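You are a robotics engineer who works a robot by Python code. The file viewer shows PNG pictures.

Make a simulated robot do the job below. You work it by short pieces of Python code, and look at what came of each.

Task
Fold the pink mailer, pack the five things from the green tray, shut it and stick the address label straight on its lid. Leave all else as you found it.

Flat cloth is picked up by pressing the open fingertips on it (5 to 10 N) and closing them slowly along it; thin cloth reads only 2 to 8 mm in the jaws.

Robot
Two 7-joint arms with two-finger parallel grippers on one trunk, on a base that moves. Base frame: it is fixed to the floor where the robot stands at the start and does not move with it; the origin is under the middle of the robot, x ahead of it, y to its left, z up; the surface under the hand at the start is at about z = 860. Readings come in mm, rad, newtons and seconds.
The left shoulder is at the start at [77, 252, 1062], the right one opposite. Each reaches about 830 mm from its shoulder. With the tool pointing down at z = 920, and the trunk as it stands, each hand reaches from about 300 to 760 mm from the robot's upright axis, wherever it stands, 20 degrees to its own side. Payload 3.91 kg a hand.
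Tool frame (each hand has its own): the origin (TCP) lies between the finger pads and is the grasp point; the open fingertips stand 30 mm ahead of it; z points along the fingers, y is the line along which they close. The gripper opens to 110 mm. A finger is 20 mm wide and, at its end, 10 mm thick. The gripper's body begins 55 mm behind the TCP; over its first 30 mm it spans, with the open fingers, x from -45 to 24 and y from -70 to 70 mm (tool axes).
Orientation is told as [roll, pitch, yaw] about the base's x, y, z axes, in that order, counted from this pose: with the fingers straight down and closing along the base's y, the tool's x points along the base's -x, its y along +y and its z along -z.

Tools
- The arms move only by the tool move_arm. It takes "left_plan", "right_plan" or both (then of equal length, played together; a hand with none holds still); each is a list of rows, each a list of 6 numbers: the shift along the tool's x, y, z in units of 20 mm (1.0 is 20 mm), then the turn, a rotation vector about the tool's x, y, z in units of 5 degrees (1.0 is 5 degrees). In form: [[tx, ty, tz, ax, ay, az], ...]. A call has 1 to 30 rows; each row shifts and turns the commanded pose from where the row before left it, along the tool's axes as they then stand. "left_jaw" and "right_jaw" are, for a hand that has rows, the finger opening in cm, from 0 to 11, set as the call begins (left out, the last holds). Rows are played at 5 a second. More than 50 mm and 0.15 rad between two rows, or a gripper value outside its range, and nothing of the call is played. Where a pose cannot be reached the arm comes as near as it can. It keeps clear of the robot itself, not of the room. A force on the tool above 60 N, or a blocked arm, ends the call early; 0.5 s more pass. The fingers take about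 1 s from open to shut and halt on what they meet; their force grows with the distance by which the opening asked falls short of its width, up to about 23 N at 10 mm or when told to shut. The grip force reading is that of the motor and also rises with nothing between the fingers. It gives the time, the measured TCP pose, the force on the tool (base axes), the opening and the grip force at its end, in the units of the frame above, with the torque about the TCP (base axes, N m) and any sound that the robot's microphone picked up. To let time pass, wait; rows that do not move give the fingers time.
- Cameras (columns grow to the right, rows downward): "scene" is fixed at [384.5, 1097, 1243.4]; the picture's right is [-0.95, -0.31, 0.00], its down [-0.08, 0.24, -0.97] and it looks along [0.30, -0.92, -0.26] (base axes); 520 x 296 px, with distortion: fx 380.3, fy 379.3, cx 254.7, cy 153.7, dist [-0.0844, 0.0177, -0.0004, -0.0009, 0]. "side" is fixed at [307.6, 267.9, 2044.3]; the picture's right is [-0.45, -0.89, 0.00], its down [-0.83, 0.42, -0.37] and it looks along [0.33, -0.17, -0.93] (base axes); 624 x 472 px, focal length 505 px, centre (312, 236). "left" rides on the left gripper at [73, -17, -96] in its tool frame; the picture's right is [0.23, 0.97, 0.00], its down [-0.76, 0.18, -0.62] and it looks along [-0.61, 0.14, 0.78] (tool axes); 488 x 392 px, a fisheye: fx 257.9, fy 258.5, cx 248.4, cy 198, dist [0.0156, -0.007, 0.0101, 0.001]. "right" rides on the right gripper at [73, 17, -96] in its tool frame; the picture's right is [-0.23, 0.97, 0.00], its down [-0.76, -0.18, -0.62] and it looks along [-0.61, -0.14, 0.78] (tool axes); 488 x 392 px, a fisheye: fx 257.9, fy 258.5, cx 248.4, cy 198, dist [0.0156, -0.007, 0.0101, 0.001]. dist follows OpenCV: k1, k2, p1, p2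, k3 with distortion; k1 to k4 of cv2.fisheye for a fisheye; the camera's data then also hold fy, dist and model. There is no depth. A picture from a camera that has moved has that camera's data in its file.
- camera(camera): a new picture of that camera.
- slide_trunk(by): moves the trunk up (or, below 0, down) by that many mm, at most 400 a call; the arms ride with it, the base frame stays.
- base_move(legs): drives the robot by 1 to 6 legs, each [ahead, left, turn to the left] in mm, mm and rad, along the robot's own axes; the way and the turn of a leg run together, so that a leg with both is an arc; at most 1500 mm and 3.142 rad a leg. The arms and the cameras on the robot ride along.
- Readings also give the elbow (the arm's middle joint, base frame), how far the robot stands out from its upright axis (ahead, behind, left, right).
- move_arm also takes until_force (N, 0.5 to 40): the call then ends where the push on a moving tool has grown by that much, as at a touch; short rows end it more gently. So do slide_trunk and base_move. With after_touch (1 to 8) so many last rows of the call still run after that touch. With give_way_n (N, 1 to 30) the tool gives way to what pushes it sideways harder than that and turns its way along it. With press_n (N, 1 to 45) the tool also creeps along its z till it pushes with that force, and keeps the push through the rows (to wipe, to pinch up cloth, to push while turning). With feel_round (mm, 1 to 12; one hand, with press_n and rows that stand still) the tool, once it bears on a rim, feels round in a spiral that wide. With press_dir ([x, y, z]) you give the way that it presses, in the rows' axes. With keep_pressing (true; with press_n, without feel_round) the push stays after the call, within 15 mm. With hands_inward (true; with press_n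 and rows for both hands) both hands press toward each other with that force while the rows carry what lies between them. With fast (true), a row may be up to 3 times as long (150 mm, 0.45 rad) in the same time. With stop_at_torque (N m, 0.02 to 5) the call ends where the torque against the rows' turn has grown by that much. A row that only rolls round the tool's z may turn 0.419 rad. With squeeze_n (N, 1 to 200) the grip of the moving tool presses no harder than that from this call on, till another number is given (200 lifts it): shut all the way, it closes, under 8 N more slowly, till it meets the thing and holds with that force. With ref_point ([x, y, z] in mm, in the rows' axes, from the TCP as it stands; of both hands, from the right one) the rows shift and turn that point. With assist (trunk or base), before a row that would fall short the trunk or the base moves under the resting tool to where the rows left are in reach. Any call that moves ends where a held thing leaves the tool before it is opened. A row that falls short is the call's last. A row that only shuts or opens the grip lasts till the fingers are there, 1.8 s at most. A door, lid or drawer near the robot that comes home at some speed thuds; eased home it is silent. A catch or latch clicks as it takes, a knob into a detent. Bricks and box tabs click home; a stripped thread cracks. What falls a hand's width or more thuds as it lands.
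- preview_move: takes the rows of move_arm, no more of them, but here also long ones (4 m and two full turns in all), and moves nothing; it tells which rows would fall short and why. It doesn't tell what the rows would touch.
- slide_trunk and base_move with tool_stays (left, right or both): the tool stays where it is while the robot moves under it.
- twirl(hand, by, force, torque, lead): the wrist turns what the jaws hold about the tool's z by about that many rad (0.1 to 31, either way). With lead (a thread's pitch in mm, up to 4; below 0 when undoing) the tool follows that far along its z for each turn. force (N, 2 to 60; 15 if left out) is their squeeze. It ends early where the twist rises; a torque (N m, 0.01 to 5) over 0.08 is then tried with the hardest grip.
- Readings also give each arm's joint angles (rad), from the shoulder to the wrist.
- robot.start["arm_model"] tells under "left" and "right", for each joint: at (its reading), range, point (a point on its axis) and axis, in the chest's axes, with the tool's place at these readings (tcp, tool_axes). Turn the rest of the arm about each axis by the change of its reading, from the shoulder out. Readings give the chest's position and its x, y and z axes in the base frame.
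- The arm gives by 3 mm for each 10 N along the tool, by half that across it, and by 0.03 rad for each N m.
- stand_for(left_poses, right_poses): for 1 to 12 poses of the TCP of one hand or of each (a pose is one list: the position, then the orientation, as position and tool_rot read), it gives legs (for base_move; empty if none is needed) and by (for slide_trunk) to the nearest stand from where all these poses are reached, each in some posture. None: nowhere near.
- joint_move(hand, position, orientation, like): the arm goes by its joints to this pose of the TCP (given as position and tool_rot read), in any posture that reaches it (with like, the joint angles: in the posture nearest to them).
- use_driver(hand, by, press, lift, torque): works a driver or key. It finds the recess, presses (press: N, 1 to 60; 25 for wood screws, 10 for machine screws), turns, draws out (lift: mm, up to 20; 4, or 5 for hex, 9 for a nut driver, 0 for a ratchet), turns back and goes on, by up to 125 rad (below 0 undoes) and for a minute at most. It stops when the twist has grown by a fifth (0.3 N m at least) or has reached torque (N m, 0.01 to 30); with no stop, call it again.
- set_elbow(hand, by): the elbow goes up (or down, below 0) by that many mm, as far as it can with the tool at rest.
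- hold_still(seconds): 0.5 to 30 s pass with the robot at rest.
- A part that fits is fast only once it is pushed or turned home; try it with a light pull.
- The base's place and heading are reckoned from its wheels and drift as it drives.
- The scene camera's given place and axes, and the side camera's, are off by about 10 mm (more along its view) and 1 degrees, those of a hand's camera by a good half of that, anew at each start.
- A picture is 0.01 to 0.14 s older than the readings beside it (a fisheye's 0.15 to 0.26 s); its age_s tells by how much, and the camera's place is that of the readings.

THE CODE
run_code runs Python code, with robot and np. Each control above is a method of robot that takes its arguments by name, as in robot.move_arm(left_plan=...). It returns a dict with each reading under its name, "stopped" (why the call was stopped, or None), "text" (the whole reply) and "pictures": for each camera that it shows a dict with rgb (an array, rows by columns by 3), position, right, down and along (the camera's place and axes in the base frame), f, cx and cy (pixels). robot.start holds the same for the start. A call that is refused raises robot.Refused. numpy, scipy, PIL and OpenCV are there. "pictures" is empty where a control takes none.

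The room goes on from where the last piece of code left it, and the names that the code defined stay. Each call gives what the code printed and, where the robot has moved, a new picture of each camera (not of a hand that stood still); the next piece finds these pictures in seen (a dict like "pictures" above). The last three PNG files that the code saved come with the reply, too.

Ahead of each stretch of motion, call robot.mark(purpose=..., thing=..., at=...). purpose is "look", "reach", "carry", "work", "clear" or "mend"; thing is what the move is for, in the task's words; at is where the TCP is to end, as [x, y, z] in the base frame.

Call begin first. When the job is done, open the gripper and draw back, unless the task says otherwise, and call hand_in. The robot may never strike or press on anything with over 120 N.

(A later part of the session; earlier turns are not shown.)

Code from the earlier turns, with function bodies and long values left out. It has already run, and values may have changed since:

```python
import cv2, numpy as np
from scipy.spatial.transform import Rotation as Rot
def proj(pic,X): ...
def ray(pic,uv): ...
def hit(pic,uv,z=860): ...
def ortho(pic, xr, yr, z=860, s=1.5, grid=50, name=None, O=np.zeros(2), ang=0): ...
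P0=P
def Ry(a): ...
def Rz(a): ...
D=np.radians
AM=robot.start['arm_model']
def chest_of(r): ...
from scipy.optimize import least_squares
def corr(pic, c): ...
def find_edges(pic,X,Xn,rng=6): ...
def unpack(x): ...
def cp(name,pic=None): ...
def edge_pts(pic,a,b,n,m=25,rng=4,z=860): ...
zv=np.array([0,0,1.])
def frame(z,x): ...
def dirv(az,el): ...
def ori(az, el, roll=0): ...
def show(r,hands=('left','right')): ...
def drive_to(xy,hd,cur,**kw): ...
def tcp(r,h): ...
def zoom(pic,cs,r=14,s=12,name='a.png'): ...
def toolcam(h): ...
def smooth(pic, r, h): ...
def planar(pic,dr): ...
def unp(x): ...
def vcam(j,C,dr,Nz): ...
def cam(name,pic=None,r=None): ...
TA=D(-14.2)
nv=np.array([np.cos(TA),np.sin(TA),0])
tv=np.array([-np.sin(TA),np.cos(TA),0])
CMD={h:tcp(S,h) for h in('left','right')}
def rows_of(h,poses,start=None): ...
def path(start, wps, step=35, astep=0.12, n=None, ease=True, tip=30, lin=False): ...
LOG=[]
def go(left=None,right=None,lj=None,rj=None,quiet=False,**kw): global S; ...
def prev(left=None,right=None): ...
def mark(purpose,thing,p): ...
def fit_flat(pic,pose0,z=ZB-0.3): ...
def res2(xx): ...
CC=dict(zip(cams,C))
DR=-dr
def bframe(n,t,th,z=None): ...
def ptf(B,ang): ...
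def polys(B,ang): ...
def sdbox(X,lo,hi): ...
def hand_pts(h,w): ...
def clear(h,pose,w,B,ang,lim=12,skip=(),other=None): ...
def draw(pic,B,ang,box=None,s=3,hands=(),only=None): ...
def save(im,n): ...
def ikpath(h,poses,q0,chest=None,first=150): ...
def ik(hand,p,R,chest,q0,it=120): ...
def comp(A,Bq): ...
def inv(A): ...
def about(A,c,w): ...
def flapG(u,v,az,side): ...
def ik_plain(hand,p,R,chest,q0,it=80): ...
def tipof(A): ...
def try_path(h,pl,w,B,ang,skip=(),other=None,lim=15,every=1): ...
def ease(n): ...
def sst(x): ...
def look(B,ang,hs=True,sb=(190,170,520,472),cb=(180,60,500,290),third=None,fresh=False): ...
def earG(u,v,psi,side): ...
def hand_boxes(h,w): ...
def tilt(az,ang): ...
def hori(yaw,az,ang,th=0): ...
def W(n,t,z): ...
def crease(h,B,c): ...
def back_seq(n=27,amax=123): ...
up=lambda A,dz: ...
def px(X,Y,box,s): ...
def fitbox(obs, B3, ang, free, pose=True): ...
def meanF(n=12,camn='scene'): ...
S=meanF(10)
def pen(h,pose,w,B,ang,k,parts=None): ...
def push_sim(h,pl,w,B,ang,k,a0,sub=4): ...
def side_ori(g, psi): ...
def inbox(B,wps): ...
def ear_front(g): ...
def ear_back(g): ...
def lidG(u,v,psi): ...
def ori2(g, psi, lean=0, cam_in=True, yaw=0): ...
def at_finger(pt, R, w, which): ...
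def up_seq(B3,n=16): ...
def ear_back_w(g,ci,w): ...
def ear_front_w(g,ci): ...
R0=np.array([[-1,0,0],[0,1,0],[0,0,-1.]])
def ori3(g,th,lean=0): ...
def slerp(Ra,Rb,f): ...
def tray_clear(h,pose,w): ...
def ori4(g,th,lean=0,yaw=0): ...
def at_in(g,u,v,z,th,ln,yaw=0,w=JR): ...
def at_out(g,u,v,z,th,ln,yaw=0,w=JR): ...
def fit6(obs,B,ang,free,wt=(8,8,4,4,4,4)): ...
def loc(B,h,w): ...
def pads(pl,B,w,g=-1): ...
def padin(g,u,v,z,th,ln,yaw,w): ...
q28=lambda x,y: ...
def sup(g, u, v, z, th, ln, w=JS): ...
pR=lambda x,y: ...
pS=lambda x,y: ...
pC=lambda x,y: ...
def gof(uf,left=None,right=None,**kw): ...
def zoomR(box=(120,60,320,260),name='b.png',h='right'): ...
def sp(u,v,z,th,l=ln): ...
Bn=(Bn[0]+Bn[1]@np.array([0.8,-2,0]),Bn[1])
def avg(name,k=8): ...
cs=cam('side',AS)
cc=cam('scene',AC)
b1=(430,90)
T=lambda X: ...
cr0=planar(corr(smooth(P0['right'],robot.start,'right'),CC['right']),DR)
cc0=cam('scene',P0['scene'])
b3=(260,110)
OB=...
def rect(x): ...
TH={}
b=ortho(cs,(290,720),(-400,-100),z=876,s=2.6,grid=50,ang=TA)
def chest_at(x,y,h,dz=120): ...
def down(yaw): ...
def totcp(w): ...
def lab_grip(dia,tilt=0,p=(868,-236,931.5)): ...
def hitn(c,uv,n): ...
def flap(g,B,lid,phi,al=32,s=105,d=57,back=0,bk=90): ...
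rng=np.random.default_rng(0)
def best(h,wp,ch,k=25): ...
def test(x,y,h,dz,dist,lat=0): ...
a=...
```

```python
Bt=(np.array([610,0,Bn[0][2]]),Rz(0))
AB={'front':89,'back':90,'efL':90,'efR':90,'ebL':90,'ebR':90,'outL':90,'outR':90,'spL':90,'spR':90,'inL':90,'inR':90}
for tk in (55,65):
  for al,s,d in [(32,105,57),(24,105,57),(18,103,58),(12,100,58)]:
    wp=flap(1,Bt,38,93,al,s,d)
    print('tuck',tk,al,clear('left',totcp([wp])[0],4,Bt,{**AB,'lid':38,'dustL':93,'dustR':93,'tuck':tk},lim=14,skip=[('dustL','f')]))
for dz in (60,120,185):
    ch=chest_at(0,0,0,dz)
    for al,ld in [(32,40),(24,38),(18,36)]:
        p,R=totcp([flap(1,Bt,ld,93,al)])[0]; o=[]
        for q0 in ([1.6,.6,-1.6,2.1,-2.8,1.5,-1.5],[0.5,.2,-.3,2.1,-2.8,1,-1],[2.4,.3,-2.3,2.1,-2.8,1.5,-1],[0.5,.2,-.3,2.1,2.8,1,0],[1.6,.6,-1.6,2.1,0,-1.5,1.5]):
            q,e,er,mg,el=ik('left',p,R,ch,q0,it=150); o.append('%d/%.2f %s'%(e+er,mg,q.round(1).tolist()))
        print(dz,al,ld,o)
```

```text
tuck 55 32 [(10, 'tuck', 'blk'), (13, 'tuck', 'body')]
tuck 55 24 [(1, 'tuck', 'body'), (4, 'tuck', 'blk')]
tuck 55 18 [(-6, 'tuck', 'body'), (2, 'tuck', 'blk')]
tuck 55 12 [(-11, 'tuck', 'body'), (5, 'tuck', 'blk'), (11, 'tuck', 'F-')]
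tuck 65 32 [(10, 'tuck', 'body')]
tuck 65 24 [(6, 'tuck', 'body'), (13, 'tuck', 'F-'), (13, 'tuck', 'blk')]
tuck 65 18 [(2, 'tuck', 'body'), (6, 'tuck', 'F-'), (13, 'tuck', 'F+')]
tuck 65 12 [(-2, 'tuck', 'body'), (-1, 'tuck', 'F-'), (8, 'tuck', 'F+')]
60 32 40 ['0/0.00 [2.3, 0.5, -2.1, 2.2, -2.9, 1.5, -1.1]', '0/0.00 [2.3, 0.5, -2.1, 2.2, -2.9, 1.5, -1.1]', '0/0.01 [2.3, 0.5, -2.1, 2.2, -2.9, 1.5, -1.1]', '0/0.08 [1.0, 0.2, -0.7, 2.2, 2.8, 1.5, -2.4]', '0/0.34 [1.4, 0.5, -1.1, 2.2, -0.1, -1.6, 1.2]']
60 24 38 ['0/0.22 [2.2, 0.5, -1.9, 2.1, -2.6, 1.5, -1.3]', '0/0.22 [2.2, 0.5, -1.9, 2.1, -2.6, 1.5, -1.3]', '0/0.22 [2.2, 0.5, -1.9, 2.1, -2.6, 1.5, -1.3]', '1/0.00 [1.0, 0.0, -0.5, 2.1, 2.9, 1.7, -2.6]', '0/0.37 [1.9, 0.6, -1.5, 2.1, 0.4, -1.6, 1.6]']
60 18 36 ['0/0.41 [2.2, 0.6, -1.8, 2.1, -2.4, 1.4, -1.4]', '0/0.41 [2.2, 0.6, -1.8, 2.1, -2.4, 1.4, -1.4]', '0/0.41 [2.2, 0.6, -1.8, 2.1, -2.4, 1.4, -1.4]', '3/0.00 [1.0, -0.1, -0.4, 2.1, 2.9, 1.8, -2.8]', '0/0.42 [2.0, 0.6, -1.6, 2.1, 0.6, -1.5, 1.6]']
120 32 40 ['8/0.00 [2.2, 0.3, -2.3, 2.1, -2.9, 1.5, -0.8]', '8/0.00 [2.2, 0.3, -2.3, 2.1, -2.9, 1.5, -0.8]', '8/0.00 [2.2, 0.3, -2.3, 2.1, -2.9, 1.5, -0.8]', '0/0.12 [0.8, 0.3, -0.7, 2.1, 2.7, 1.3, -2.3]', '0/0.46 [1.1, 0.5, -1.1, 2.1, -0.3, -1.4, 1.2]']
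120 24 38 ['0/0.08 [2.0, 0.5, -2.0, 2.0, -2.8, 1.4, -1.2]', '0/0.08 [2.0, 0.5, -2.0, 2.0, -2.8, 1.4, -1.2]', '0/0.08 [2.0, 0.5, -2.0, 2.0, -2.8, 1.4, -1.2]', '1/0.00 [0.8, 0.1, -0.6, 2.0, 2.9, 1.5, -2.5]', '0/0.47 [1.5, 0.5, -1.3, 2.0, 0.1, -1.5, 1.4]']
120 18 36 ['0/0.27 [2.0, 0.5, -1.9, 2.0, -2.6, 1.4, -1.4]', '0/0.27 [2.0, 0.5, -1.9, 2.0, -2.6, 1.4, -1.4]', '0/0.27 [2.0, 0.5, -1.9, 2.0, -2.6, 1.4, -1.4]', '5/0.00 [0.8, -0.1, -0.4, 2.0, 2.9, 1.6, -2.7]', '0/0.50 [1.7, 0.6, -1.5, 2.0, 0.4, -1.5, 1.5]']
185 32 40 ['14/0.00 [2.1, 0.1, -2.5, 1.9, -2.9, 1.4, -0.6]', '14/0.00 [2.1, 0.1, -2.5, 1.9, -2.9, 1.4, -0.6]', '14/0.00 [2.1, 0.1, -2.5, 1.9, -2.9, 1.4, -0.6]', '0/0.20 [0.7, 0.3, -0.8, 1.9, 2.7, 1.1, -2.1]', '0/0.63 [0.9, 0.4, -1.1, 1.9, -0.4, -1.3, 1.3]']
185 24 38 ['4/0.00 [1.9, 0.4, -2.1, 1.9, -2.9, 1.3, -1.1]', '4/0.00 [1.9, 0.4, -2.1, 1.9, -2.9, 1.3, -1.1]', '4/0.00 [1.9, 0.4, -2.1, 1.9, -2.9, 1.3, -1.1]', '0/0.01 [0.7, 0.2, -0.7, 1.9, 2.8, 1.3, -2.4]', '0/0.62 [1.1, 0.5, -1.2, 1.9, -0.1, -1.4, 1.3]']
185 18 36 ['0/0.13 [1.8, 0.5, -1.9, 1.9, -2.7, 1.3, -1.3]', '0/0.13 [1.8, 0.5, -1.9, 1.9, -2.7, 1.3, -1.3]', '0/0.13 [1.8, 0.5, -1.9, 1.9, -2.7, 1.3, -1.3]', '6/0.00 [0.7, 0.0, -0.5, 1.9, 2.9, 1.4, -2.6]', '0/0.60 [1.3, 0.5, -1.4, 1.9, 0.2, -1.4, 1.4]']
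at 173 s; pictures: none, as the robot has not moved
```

```python
def rigid(pose,B0,B1):
    Rr=B1[1]@B0[1].T; return (B1[0]+Rr@(pose[0]-B0[0]),Rr@pose[1])
Bn=(Bn[0]+Bn[1]@np.array([0.3,-0.8,0]),Bn[1])
HOLD={h:inv(Bn) and comp(inv(Bn),tcp(S,h)) for h in('left','right')}
print({h:(HOLD[h][0].round(1)) for h in HOLD})
for h in HOLD: print(h,'cmd-meas',(CMD[h][0]-tcp(S,h)[0]).round(1))
goal=W(-3,40,0)
Bg=(np.array([goal[0]+610,goal[1],Bn[0][2]]),Rz(0))
mark('carry','folded pink mailer',comp(Bg,HOLD['right'])[0])
pl={h:[(CMD[h][0]+[0,0,z],CMD[h][1]) for z in(4,11,17,20)] for h in HOLD}
go(left=pl['left'],right=pl['right'])
before={h:tcp(S,h) for h in HOLD}
if max(np.abs(S['left_contact_force']).max(),np.abs(S['right_contact_force']).max())<8:
    S0=S; S=drive_to(goal[:2],0.0,S); LOG.append(S); show(S); print(S['robot x, y, heading'])
    for h in HOLD:
        x0,y0,h0=S0['robot x, y, heading']; x1,y1,h1=S['robot x, y, heading']
        CMD[h]=rigid(CMD[h],(np.array([x0,y0,0]),Rz(h0)),(np.array([x1,y1,0]),Rz(h1))); print(h,'cmd-meas',(CMD[h][0]-tcp(S,h)[0]).round(1))
```

```text
{'left': array([ 19.4, 117.4,  37.6]), 'right': array([   0.3, -117.5,   39.7])}
left cmd-meas [0. 0. 0.]
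right cmd-meas [-0.9  3.5  0.3]
left off plan [ 0.3 -0.5 -1.1] 0.45
right off plan [ 2.6 -2.5 -0.6] 1.62
t 174.0 stopped None
  left [438.8 253.6 917.8] [ -0.2 -23.9   6.2] F [-1.1, -1.9, -0.5] T [-0.16, 0.31, -0.06] w 9.3 g 10.7 q [ 1.86  0.41 -1.76  1.7  -2.09  1.42 -1.4 ]
  right [446.8  19.1 920.7] [ -0.3 -25.8   6.2] F [0.3, 0.4, -1.2] T [0.06, -0.31, 0.05] w 9.3 g 22.7 q [ 1.33  0.42 -0.94  1.54  0.76 -1.46  0.49]
  > left joints allow a turn about the tool's z of: [1.745, -4.887]
  > right joints allow a turn about the tool's z of: [3.316, -3.84]
t 176.8 stopped None
  left [544.2 149.5 917.2] [ -0.3 -24.1  21. ] F [0.2, -0.9, 0.0] T [-0.23, 0.24, -0.07] w 9.3 g 10.5 q [ 1.86  0.41 -1.76  1.7  -2.09  1.42 -1.4 ]
  right [612.4 -76.8 920.4] [ -0.3 -25.9  21.2] F [0.0, 0.3, -1.0] T [0.21, -0.25, 0.02] w 9.3 g 23.4 q [ 1.33  0.42 -0.94  1.54  0.76 -1.46  0.49]
[0.6, 37.8, 0.01]
left cmd-meas [-3.1 -6.9  1.7]
right cmd-meas [-7.2 -3.6  0.9]
at 177 s; pictures: scene, right, left, side
```

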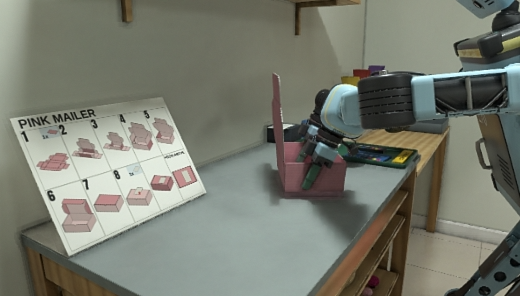

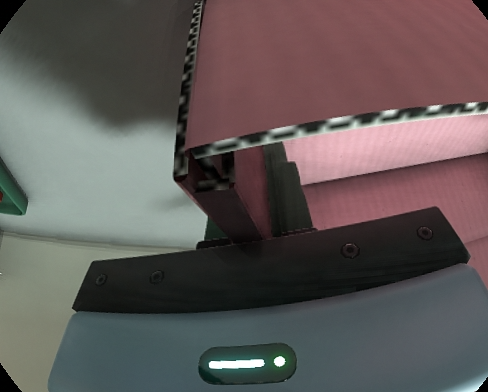

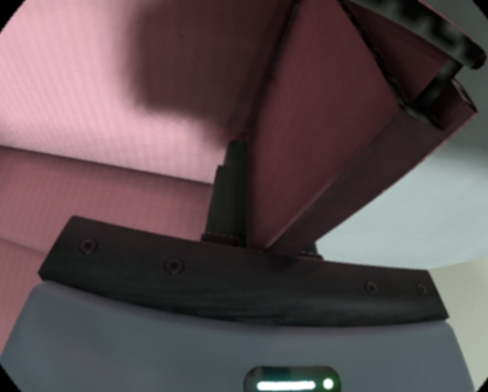

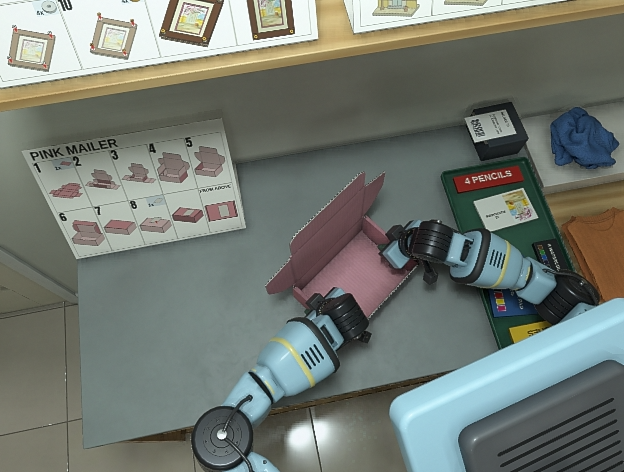

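```python
for h in HOLD: CMD[h]=tcp(S,h)
Bs=[comp(tcp(S,h),inv(HOLD[h])) for h in HOLD]
print([(b[0].round(1),Rot.from_matrix(b[1]).as_euler('xyz',degrees=True).round(1)) for b in Bs])
pl_,pr_=tcp(S,'left')[0],tcp(S,'right')[0]
dv=pl_-pr_; d0=HOLD['left'][0]-HOLD['right'][0]; yaw=np.arctan2(dv[1],dv[0])-np.arctan2(d0[1],d0[0])
c0=(pl_+pr_)/2-Rz(yaw)@((HOLD['left'][0]+HOLD['right'][0])/2); B0=(c0,Rz(yaw)); print(c0.round(1),np.degrees(yaw),np.linalg.norm(dv),np.linalg.norm(d0))
x1,y1,h1=S['robot x, y, heading']
Bg=(np.array([x1,y1,Bn[0][2]])+Rz(h1)@[610,-8,0],Rz(h1))
N=10; w=np.array([.35,.75,1,1,1,1,1,.8,.5,.25]); f=np.cumsum(w)/w.sum()
fz=np.array([0,0,.02,.06,.14,.28,.48,.7,.89,1.0])
dzh={h:(comp(Bn,HOLD[h])[0][2]-CMD[h][0][2]) for h in HOLD}; print(dzh)
pl={h:[] for h in HOLD}
for a,b in zip(f,fz):
    Bi=(np.r_[B0[0][:2]*(1-a)+Bg[0][:2]*a,B0[0][2]],Rz(yaw*(1-a)+h1*a))
    for h in HOLD:
        p,R=rigid(CMD[h],B0,Bi); pl[h].append((p+[0,0,(dzh[h]-0.5)*b],R))
r=prev(left=pl['left'],right=pl['right'])
if 'every row' in r['text']:
    mark('carry','folded pink mailer',pl['right'][-1][0])
    go(left=pl['left'],right=pl['right'])
    loc(Bg,'left',9.3); loc(Bg,'right',9.3)
    AN={**AB,'lid':-2,'back':89}
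    sb=(240,150,450,340); cb=(230,60,390,220)
    save(draw(cam('scene'),Bg,AN,cb,7),'a.png'); save(draw(cam('side'),Bg,AN,sb,6),'b.png')
```

```text
[(array([567.9,  32.8, 880.1]), array([-0.3, -0.2, 20.8])), (array([569.9,  32.9, 881.1]), array([ 0.2, -0.1, 21.1]))]
[569.1  32.8 880.2] 21.420051203675243 236.37506213642757 235.61939648509411
{'left': np.float64(-18.300000000000068), 'right': np.float64(-19.399999999999977)}
every row is in reach
left off plan [ 1.4 -1.3  1.7] 0.89
right off plan [-0.1 -1.2 -0.9] 0.52
t 179.3 stopped None
  left [629.9 152.2 900.1] [ -0.3 -23.2  -0.1] F [-3.1, -1.0, 4.0] T [0.05, 0.44, -0.01] w 9.3 g 10.3 q [ 1.83  0.36 -1.75  1.35 -2.    1.13 -2.03]
  right [611.7 -83.1 899.6] [  0.  -25.6  -0.1] F [0.6, 0.2, 0.2] T [0.08, 0.15, -0.12] w 9.3 g 23.2 q [ 1.29  0.35 -0.94  1.52  0.58 -1.55  0.84]
  > left joints allow a turn about the tool's z of: [1.047, -5.585]
  > right joints allow a turn about the tool's z of: [2.793, -4.363]
left tip [ 32.2 115.8  11.2] pads [ 32.2 111.2  11.2] [ 32.3 120.5  11.2] z [ 0.39 -0.01 -0.92]
right tip [  12.8 -119.2   11.2] pads [  12.8 -123.8   11.2] [  12.9 -114.5   11.2] z [ 0.43 -0.01 -0.9 ]
at 179 s; pictures: scene, right, left, side, a.png, b.png
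```

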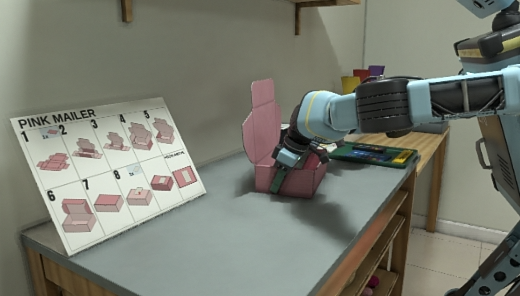

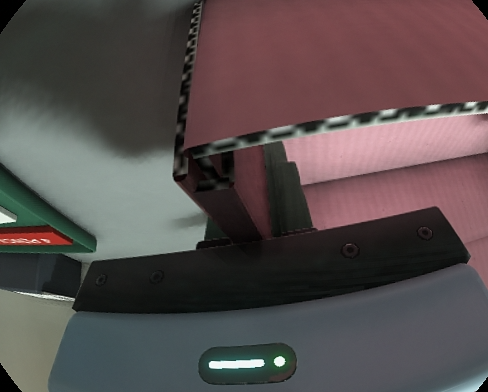

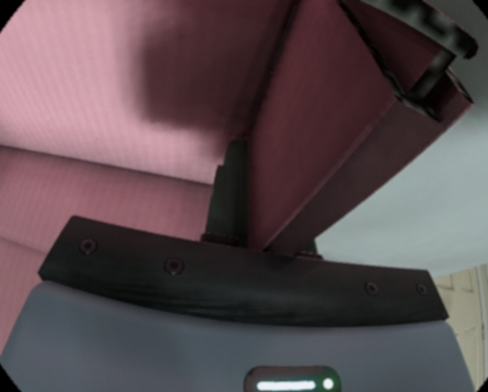

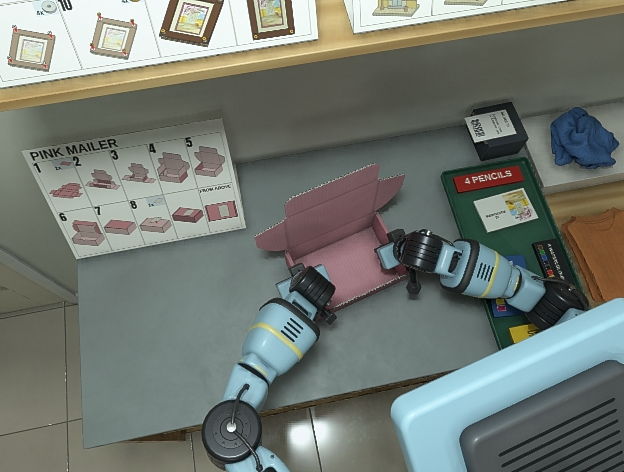

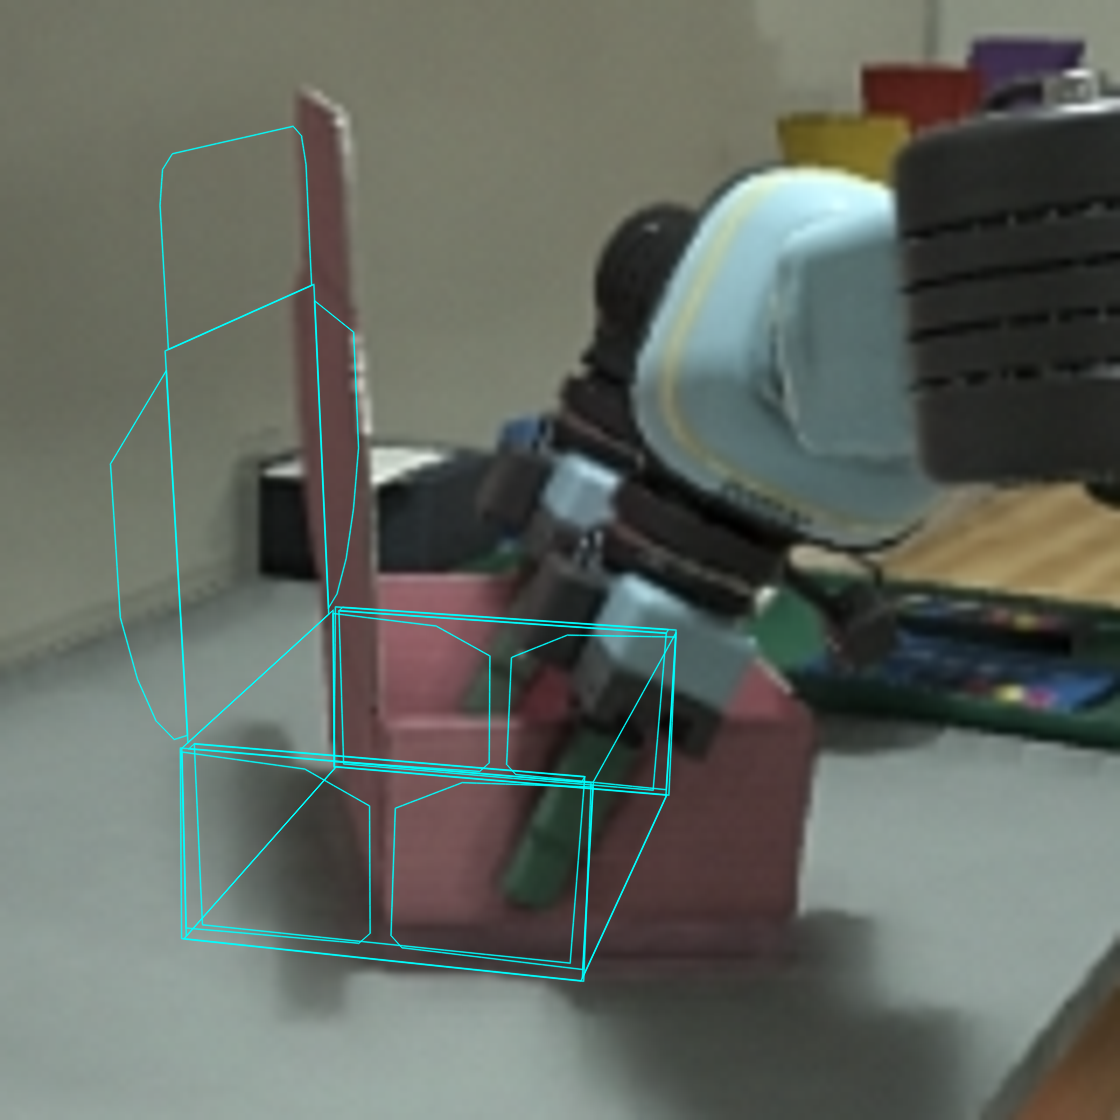

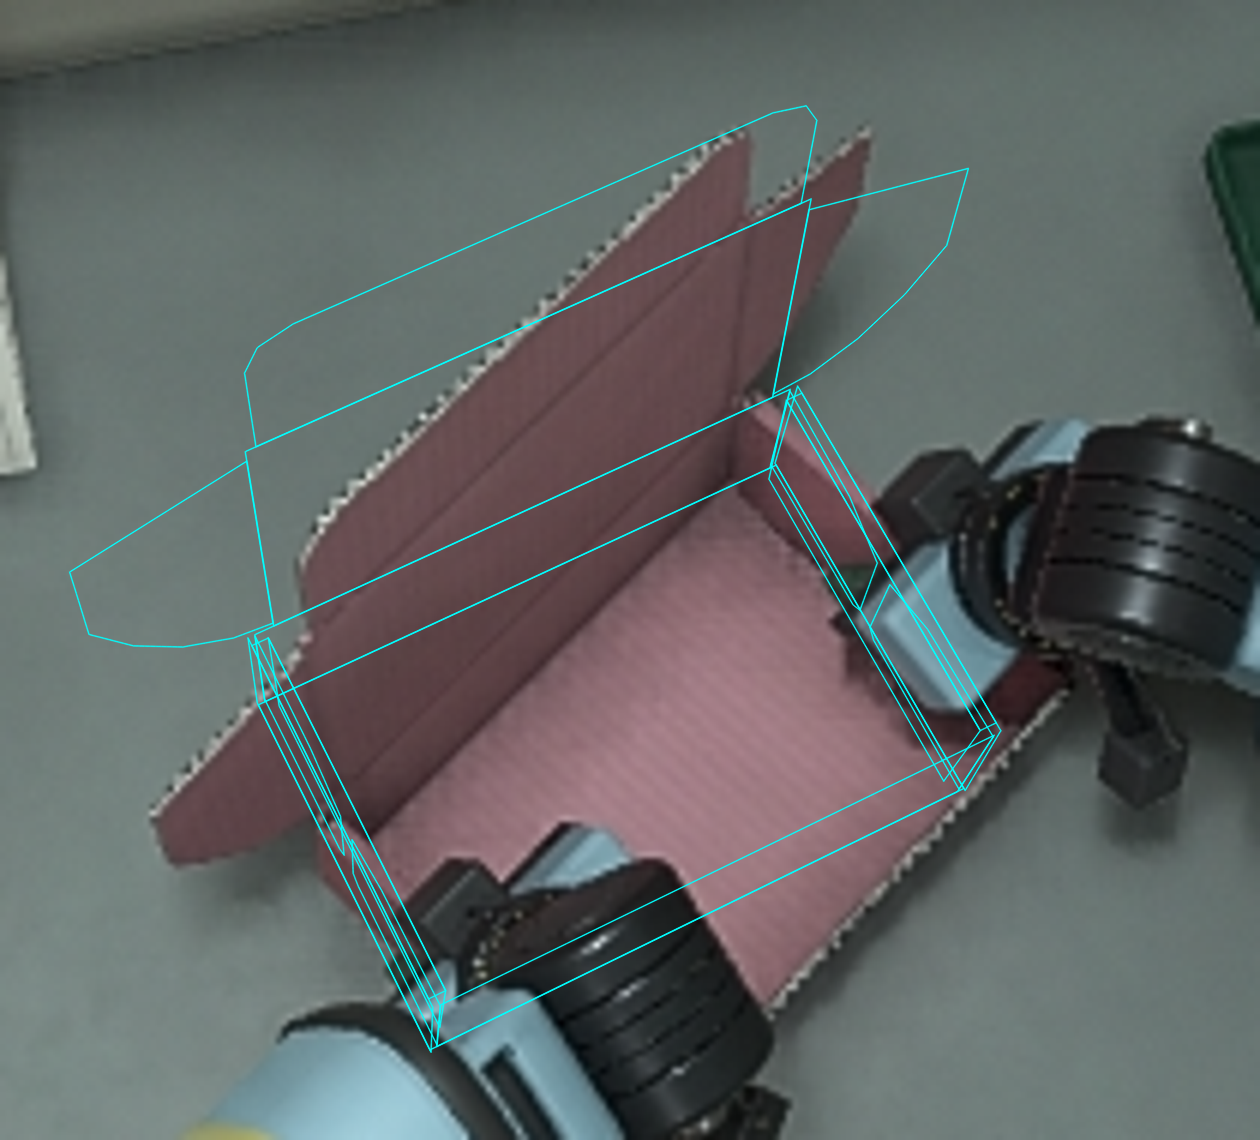

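```python
pl_,pr_=tcp(S,'left')[0],tcp(S,'right')[0]
dv=pl_-pr_; yaw=np.arctan2(dv[1],dv[0])-np.arctan2(d0[1],d0[0])
c0=(pl_+pr_)/2-Rz(yaw)@((HOLD['left'][0]+HOLD['right'][0])/2); Bg=(np.r_[c0[:2],Bn[0][2]],Rz(yaw)); print(c0.round(1),np.degrees(yaw),T(Bg[0]))
AN['lid']=-3
save(draw(cam('scene'),Bg,AN,cb,7),'a.png'); save(draw(cam('side'),Bg,AN,sb,6),'b.png')
def overlay(c,polys_,box=None,s=2.8,name='c.png',gam=1.0,hands=()):
    c=dict(c); c['rgb']=(255*(c['rgb']/255.)**gam).astype(np.uint8)
    im=draw(c,None,None,box,s,hands=hands); o=np.array(box[:2]) if box else np.zeros(2)
    for Q in polys_:
        for a,b in zip(Q,np.roll(Q,-1,0)):
            uv=proj(c,a+np.linspace(0,1,12)[:,None]*(b-a))
            if (uv>-999).all(): cv2.polylines(im,[(((uv-o+.5)*s-.5)*16).astype(np.int32)],False,(0,255,255),1,cv2.LINE_AA,4)
    save(im,name)
LAB=np.array([W(913.6,-215.8,931.5),W(837.5,-219,931.5),W(843.4,-334.2,931.5),W(919.4,-330.5,931.5)])
DIS=np.array([W(934.7,-248.8,931),W(818,-249.3,931),W(822.7,-359.5,931),W(935.2,-353,931)])
overlay(cam('right',None,S),[rect(v) for v in TH.values()]+[LAB,DIS],(0,180,140,330),8,gam=0.7)
```

```text
[611.   34.6 861.2] 0.22591595649451038 [583.8 183.4 861.3]
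at 179 s; pictures: a.png, b.png, c.png
```

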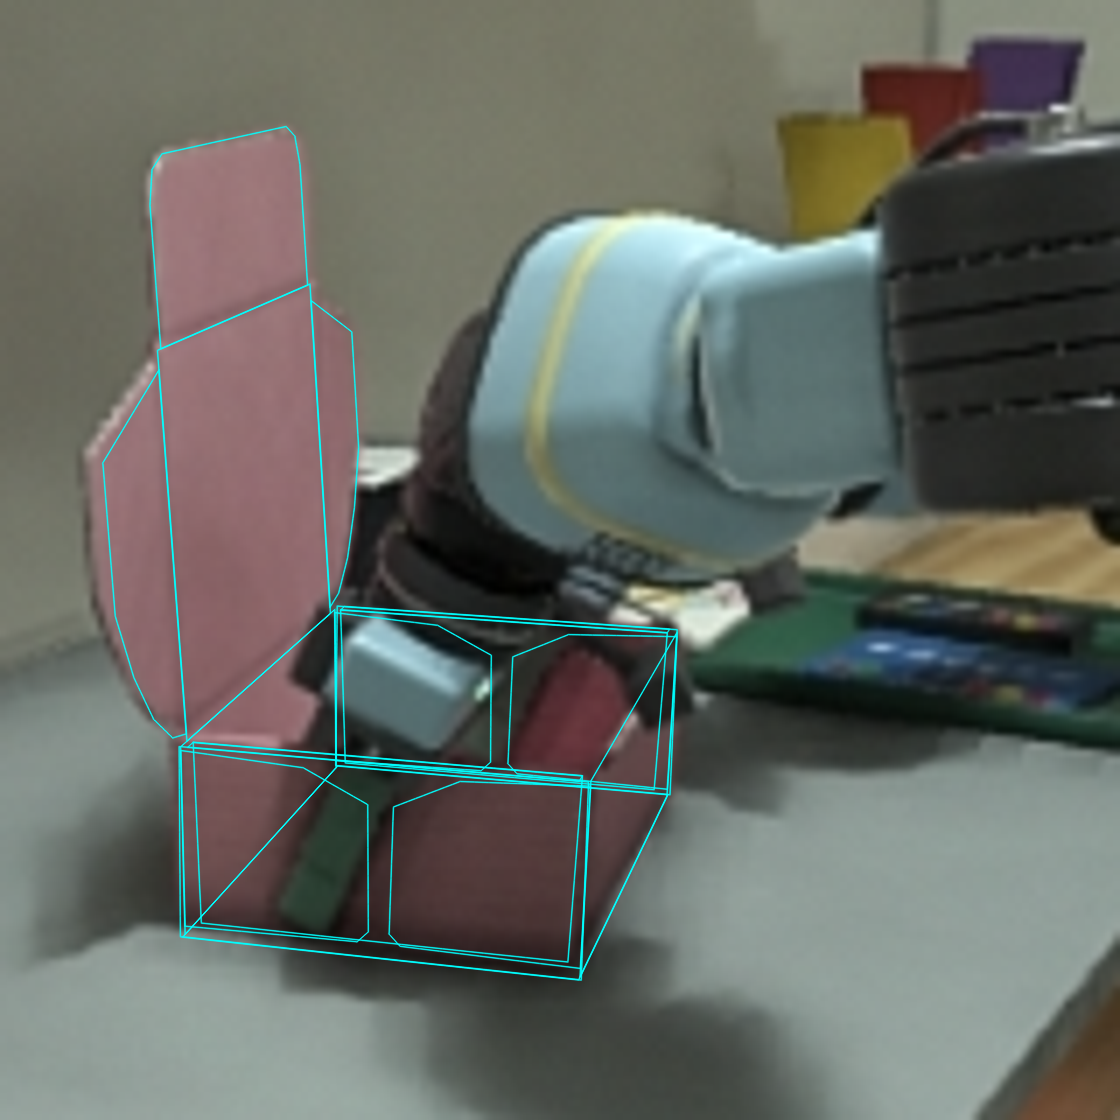

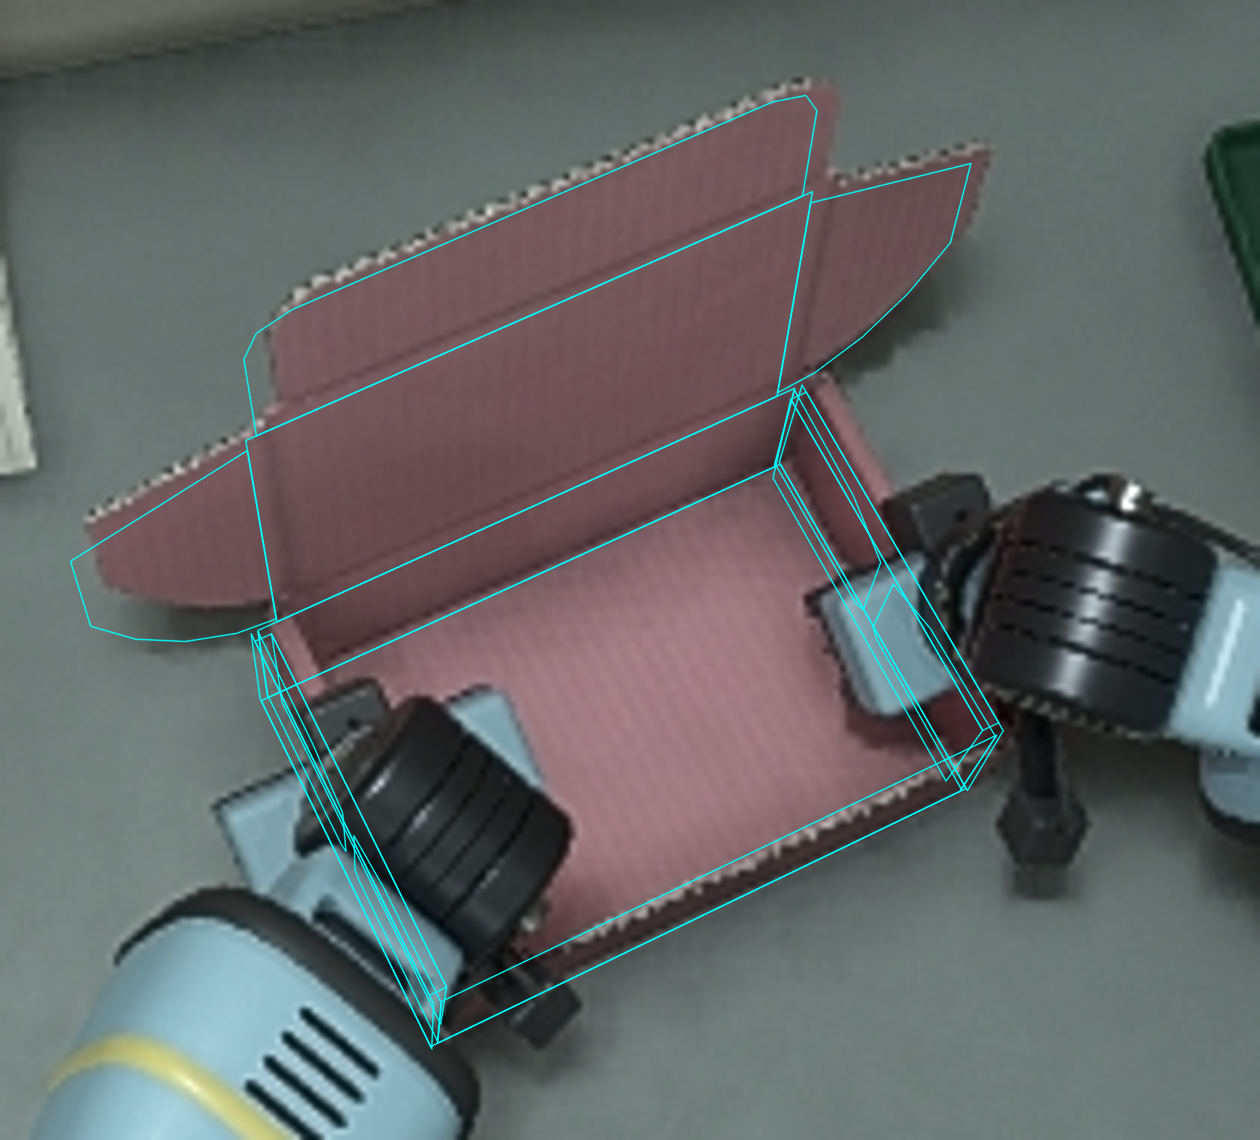

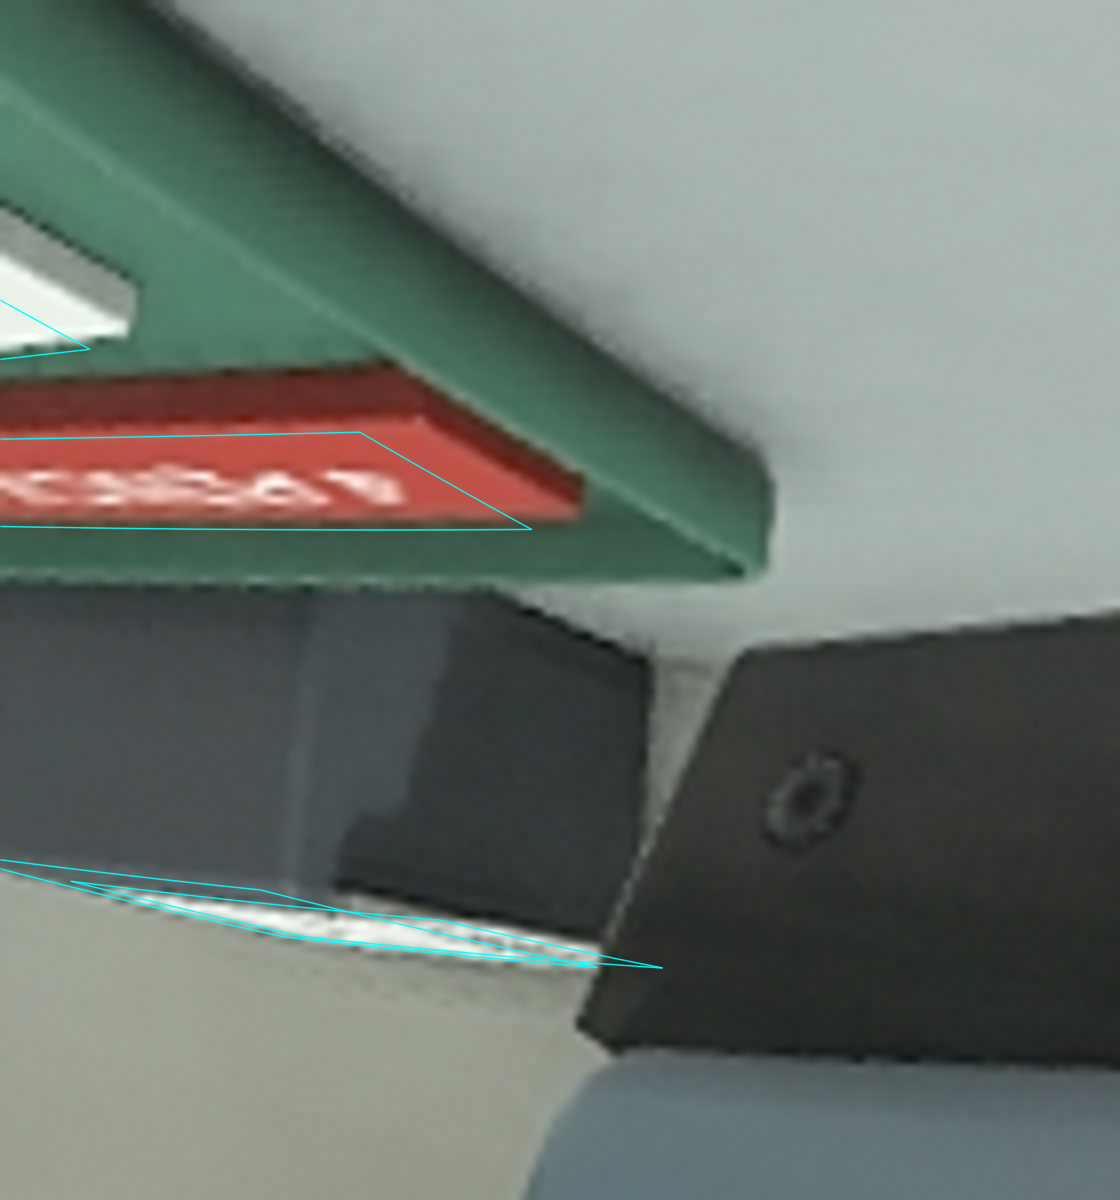

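```python
def pmove(X,d):
    c=np.array([450.,150,0]); return (np.asarray(X,float)-c)@Rz(d[2]).T+c+[d[0],d[1],0]
cs=cam('side'); cc=cam('scene'); crn=cam('right',None,S)
ob=[(cs,'tuck',(366,-105.5),px(838,92,sb,6)),(cs,'lid',(311.5,-109.5),px(832,180,sb,6)),(cs,'lid',(311.5,109.5),px(265,420,sb,6)),
    (cs,'dustR',(280.5,-178.5),px(992,148,sb,6)),(cs,'dustL',(280.5,178.5),px(87,521,sb,6)),(cs,'outR',(80,-200.5),px(828,374,sb,6)),(cs,'outL',(80,200.5),px(270,617,sb,6)),
    (cc,'outL',(80,120.5),px(176,931,cb,7)),(cc,'outL',(-80,120.5),px(578,976,cb,7)),(cc,'dustL',(280.5,178.5),px(85,450,cb,7)),(cc,'dustR',(280.5,-178.5),px(358,330,cb,7)),(cc,'lid',(311.5,109.5),px(155,345,cb,7))]
ob2=[(rect(TH['pencils'])[0],px(428,418,(0,180),8)),(rect(TH['pencils'])[3],px(582,519,(0,180),8)),(rect(TH['postcards'])[3],px(130,336,(0,180),8))]
def res(x):
    d=[x[0],x[1],x[2]/500]; Tt=ptf(Bg,{**AN,'lid':x[3],'dustL':x[4],'dustR':x[5]})
    return np.concatenate([proj(planar(c,d),Tt[k][0]+Tt[k][1]@np.r_[uv,0.])-q for c,k,uv,q in ob]+[(proj(crn,pmove(X,d))-q)*0.6 for X,q in ob2])
o=least_squares(res,[0,8,0,-3,0,0],loss='soft_l1'); print(o.x.round(2),o.fun.round(1).reshape(-1,2).tolist())
dd=[o.x[0],o.x[1],o.x[2]/500]
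```

```text
[-2.74  7.41  5.18 -3.58 -5.35 -0.3 ] [[0.2, 0.2], [0.4, -0.6], [0.4, -0.3], [0.1, 0.3], [-0.3, 0.3], [-0.7, -0.1], [0.2, -0.2], [0.8, -0.6], [-0.1, -0.7], [-0.2, 1.1], [-0.6, -0.2], [0.0, 0.2], [-1.5, 0.9], [-0.1, 0.7], [0.3, 0.8]]
at 179 s; pictures: none, as the robot has not moved
```

```python
def apply_drift(dd):
    global DR,LAB,DIS
    DR=np.r_[(Rz(dd[2])@np.r_[DR[:2],0])[:2]+dd[:2],DR[2]+dd[2]]
    for k,x in TH.items():
        c=pmove(W(x[0],x[1],x[5]),dd)@Rz(TA); TH[k]=np.array([c[0],c[1],x[2]+np.degrees(dd[2]),x[3],x[4],x[5]])
    LAB=pmove(LAB,dd); DIS=pmove(DIS,dd)
apply_drift(dd)
np.set_printoptions(suppress=True)
for k in TH: print(k,TH[k].round(1))
AN.update(lid=-3.6,dustL=-5,dustR=0,tuck=0)
def flap(g,B,lid,phi,al=28,s=105,d=57,back=0,bk=89):
    # lid: crease angle from the back wall; the left hand has its camera on the lid's side, the right one on the outer side
    k='dustL' if g>0 else 'dustR'
    p,R=ptf(B,{'back':bk,'lid':lid,k:phi})[k]
    z=-np.array([np.cos(D(al)),g*np.sin(D(al)),0]); x=g*np.array([np.sin(D(al)),-g*np.cos(D(al)),0])
    return (p+R@(np.array([157+s,g*(109.5+d),0])-back*z),R@frame(z,x))
def backoff(h,dist,pose=None):
    p,R=tipof(pose or CMD[h]); return (p-dist*R[:,2],R)
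WL=flap(1,Bg,-3.6,-5,back=50)
wl=[backoff('left',45),backoff('left',92),(Bg[0]+Bg[1]@[25,185,185],slerp(CMD['left'][1],WL[1],0.5)),WL]
x=TH['pad']; Rp=down(x[2])
wr=[backoff('right',45),backoff('right',92),(W(500,-60,985),slerp(CMD['right'][1],Rp,0.6)),(W(x[0],x[1],918),Rp)]
pl=path(CMD['left'],wl,step=30,astep=0.11); pr=path(CMD['right'],wr,step=30,astep=0.11)
n=max(len(pl),len(pr)); pl=[CMD['left']]+path(CMD['left'],wl,n=n,step=30,astep=0.11); pr=[CMD['right']]+path(CMD['right'],wr,n=n,step=30,astep=0.11)
print(n)
try_path('left',pl,30,Bg,AN,every=2); try_path('right',pr,110,Bg,AN,every=2)
prev(left=pl,right=pr)
seqL=path(totcp([WL])[0],[flap(1,Bg,-3.6,a) for a in(-5,45,93)]+[flap(1,Bg,a,93) for a in(18,38)],astep=0.2)
q=ikpath('left',pl,S['left_joint angles'])[-1][0]
for dz in(120,70):
    o=ikpath('left',seqL,q,chest_at(*S['robot x, y, heading'],dz)); print(dz,[(round(a[1]),round(a[2],2)) for a in o],o[-1][0].round(1))
```

```text
brushes [ 356.4 -254.1   -0.2   36.8  188.5  875.4]
pad [ 473.  -195.8   -6.3  146.   102.   873.4]
watercolours [ 502.7 -318.6   -0.2  123.    57.7  878.8]
postcards [ 666.6 -254.7    5.7   89.   139.9  871.9]
pencils [ 757.2 -239.3    0.6   45.7  178.3  873.5]
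22
0 [584. 306. 871.] [ 1.8  0.4 -1.8  1.4 -2.   1.1 -2. ] 0.0 0.77 [(-2, 'inL', 'body'), (-2, 'outL', 'body'), (-2, 'spL', 'body')]
2 [572. 303. 899.] [ 1.9  0.4 -1.7  1.5 -2.   1.2 -2. ] 0.0 0.8 [(8, 'inL', 'F-'), (8, 'inL', 'f-'), (8, 'spL', 'F-')]
4 [548. 298. 951.] [ 2.   0.5 -1.7  1.6 -1.9  1.3 -1.9] 0.0 0.74 [(11, 'inL', 'f-'), (11, 'spL', 'f-'), (15, 'outL', 'f+')]
6 [548. 305. 982.] [ 2.   0.5 -1.7  1.5 -1.8  1.3 -1.9] 0.0 0.68 []
8 [ 549.  326. 1007.] [ 2.1  0.5 -1.7  1.4 -1.6  1.4 -1.8] 0.0 0.62 []
10 [ 553.  349. 1026.] [ 2.1  0.5 -1.6  1.3 -1.5  1.4 -1.8] 0.0 0.57 []
12 [ 559.  366. 1042.] [ 2.1  0.4 -1.6  1.1 -1.4  1.5 -1.8] 0.0 0.51 []
14 [ 569.  372. 1055.] [ 2.1  0.4 -1.6  0.9 -1.3  1.6 -1.7] 0.0 0.45 []
16 [ 584.  377. 1067.] [ 2.1  0.3 -1.6  0.6 -1.2  1.6 -1.7] 0.0 0.37 []
18 [ 601.  383. 1077.] [ 2.1  0.  -1.6  0.1 -1.2  1.8 -1.8] 12.2 0.07 []
20 [ 621.  389. 1085.] [ 2.1  0.1 -1.5  0.1 -1.1  1.8 -1.6] 38.3 0.07 []
22 [ 633.  392. 1087.] [ 2.1  0.1 -1.5  0.1 -1.1  1.8 -1.5] 51.9 0.07 []
0 [626.  74. 874.] [ 1.4  0.4 -1.1  1.5  0.7 -1.5  0.9] 0.0 0.51 [(-1, 'inR', 'body'), (-1, 'outR', 'body'), (-1, 'spR', 'body')]
2 [617.  72. 893.] [ 1.5  0.5 -1.3  1.6  0.8 -1.5  1. ] 0.0 0.56 []
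4 [600.  67. 931.] [ 1.7  0.5 -1.4  1.7  0.9 -1.4  1.2] 0.0 0.56 []
6 [582.  62. 959.] [ 1.8  0.6 -1.5  1.8  1.1 -1.4  1.3] 0.0 0.57 []
8 [558.  41. 971.] [ 1.9  0.6 -1.6  1.8  1.2 -1.4  1.3] 0.0 0.56 []
10 [533.   4. 979.] [ 2.   0.7 -1.6  2.   1.3 -1.5  1.4] 0.0 0.54 []
12 [511. -36. 984.] [ 2.   0.8 -1.6  2.   1.4 -1.5  1.4] 0.0 0.47 []
14 [496. -71. 984.] [ 2.   0.9 -1.6  2.1  1.5 -1.5  1.4] 0.0 0.42 []
16 [ 485. -105.  976.] [ 2.   1.  -1.6  2.1  1.5 -1.5  1.4] 0.0 0.39 []
18 [ 477. -140.  958.] [ 1.9  1.1 -1.6  2.1  1.5 -1.5  1.3] 0.0 0.37 []
20 [ 473. -176.  934.] [ 1.8  1.2 -1.6  2.1  1.5 -1.5  1.3] 0.0 0.39 []
22 [ 473. -196.  918.] [ 1.8  1.3 -1.5  2.1  1.5 -1.5  1.2] 0.0 0.42 []
left hand would fall short: row 19, 20, 21, 22, 23 (row 19: the arm is stretched; short by 9.0 mm and 0.07 rad; no clear posture reaches the last pose from here; it does with the base 100.0 mm ahead and 0.0 to the left; it does with the tool turned by [-0.017, -0.454, 0.244] rad about the base axes; with assist the robot looks for a place from which the rows are in reach)
120 [(54, np.float64(0.07)), (50, np.float64(0.31)), (33, np.float64(0.07)), (7, np.float64(0.32)), (0, np.float64(0.59)), (0, np.float64(0.69)), (0, np.float64(0.75)), (0, np.float64(0.77)), (0, np.float64(0.76)), (0, np.float64(0.73)), (0, np.float64(0.68)), (0, np.float64(0.63)), (0, np.float64(0.69)), (0, np.float64(0.62)), (0, np.float64(0.32)), (0, np.float64(0.1)), (0, np.float64(0.0))] [ 2.   0.5 -2.   2.  -2.9  1.4  1.9]
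70 [(48, np.float64(0.07)), (42, np.float64(0.24)), (25, np.float64(0.07)), (2, np.float64(0.0)), (279, np.float64(0.0)), (272, np.float64(0.0)), (267, np.float64(0.0)), (263, np.float64(0.0)), (258, np.float64(0.0)), (254, np.float64(0.0)), (257, np.float64(0.0)), (274, np.float64(0.0)), (296, np.float64(0.0)), (766, np.float64(0.0)), (976, np.float64(0.0)), (1196, np.float64(0.0)), (387, np.float64(0.0))] [ 1.7 -0.4 -0.8  0.  -0.7  2.  -3. ]
at 179 s; pictures: scene, side
```

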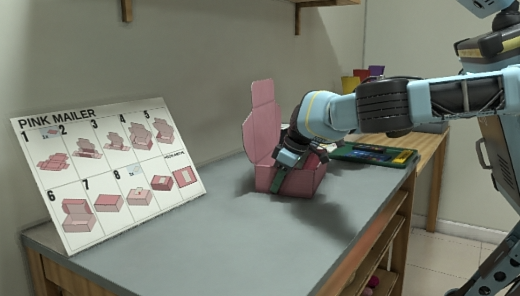

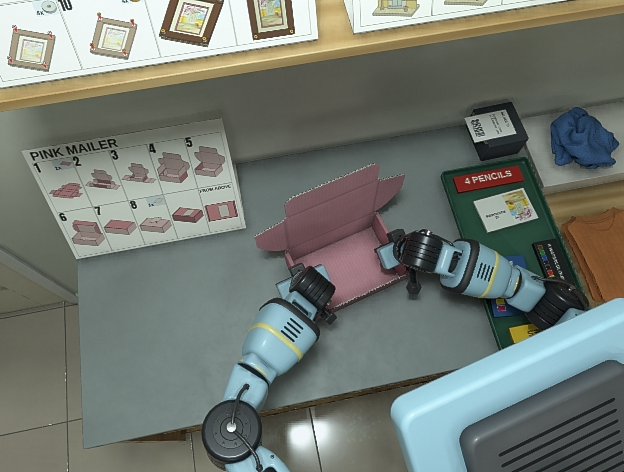

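```python
WL=flap(1,Bg,3,10,back=50)
wl=[backoff('left',45),backoff('left',92),(Bg[0]+Bg[1]@[20,170,185],slerp(CMD['left'][1],WL[1],0.5)),WL]
n=22; pl=[CMD['left']]+path(CMD['left'],wl,n=n,step=30,astep=0.11); pr=[CMD['right']]+path(CMD['right'],wr,n=n,step=30,astep=0.11)
try_path('left',pl[8:],70,Bg,AN,every=3,lim=30)
r=prev(left=pl,right=pr)
seqL=path(totcp([WL])[0],[flap(1,Bg,3,a) for a in(10,45,93)]+[flap(1,Bg,a,93) for a in(18,38)],astep=0.2)
q=ikpath('left',pl,S['left_joint angles'])[-1][0]
for dz in(120,70):
    o=ikpath('left',seqL,q,chest_at(*S['robot x, y, heading'],dz)); print(dz,[(round(a[1]),round(float(a[2]),2)) for a in o],o[-1][0].round(1))
print(max(np.linalg.norm(np.array(r_[3:]))*5 for r_ in rows_of('left',pl)),max(np.linalg.norm(np.array(r_[:3]))*20 for r_ in rows_of('right',pr)))
```

```text
0 [ 551.  319. 1009.] [ 2.   0.5 -1.6  1.5 -1.7  1.4 -1.7] 0.0 0.63 []
3 [ 557.  344. 1036.] [ 2.1  0.5 -1.6  1.3 -1.5  1.4 -1.6] 0.0 0.6 []
6 [ 565.  359. 1056.] [ 2.1  0.5 -1.6  1.2 -1.4  1.4 -1.5] 0.0 0.57 [(25, 'dustL', 'f-')]
9 [ 577.  370. 1073.] [ 2.1  0.5 -1.6  1.  -1.3  1.4 -1.3] 0.0 0.56 [(19, 'dustL', 'f-')]
12 [ 590.  379. 1085.] [ 2.1  0.5 -1.5  0.9 -1.2  1.4 -1.1] 0.0 0.56 [(28, 'dustL', 'f-')]
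14 [ 596.  381. 1088.] [ 2.1  0.5 -1.5  0.9 -1.2  1.4 -1. ] 0.0 0.57 []
every row is in reach
120 [(0, 0.58), (0, 0.62), (0, 0.69), (0, 0.78), (0, 0.84), (0, 0.86), (0, 0.84), (0, 0.8), (0, 0.75), (0, 0.69), (0, 0.67), (0, 0.61), (0, 0.32), (0, 0.1), (0, 0.0)] [ 2.   0.5 -2.   2.  -2.9  1.4  1.9]
70 [(0, 0.51), (0, 0.55), (0, 0.62), (0, 0.7), (0, 0.75), (0, 0.76), (0, 0.74), (0, 0.71), (0, 0.66), (0, 0.61), (0, 0.59), (0, 0.61), (0, 0.43), (0, 0.22), (0, 0.12)] [ 2.1  0.5 -1.9  2.1 -2.7  1.5  1.9]
6.344540307053617 22.95900976777929
at 179 s; pictures: scene, side
```

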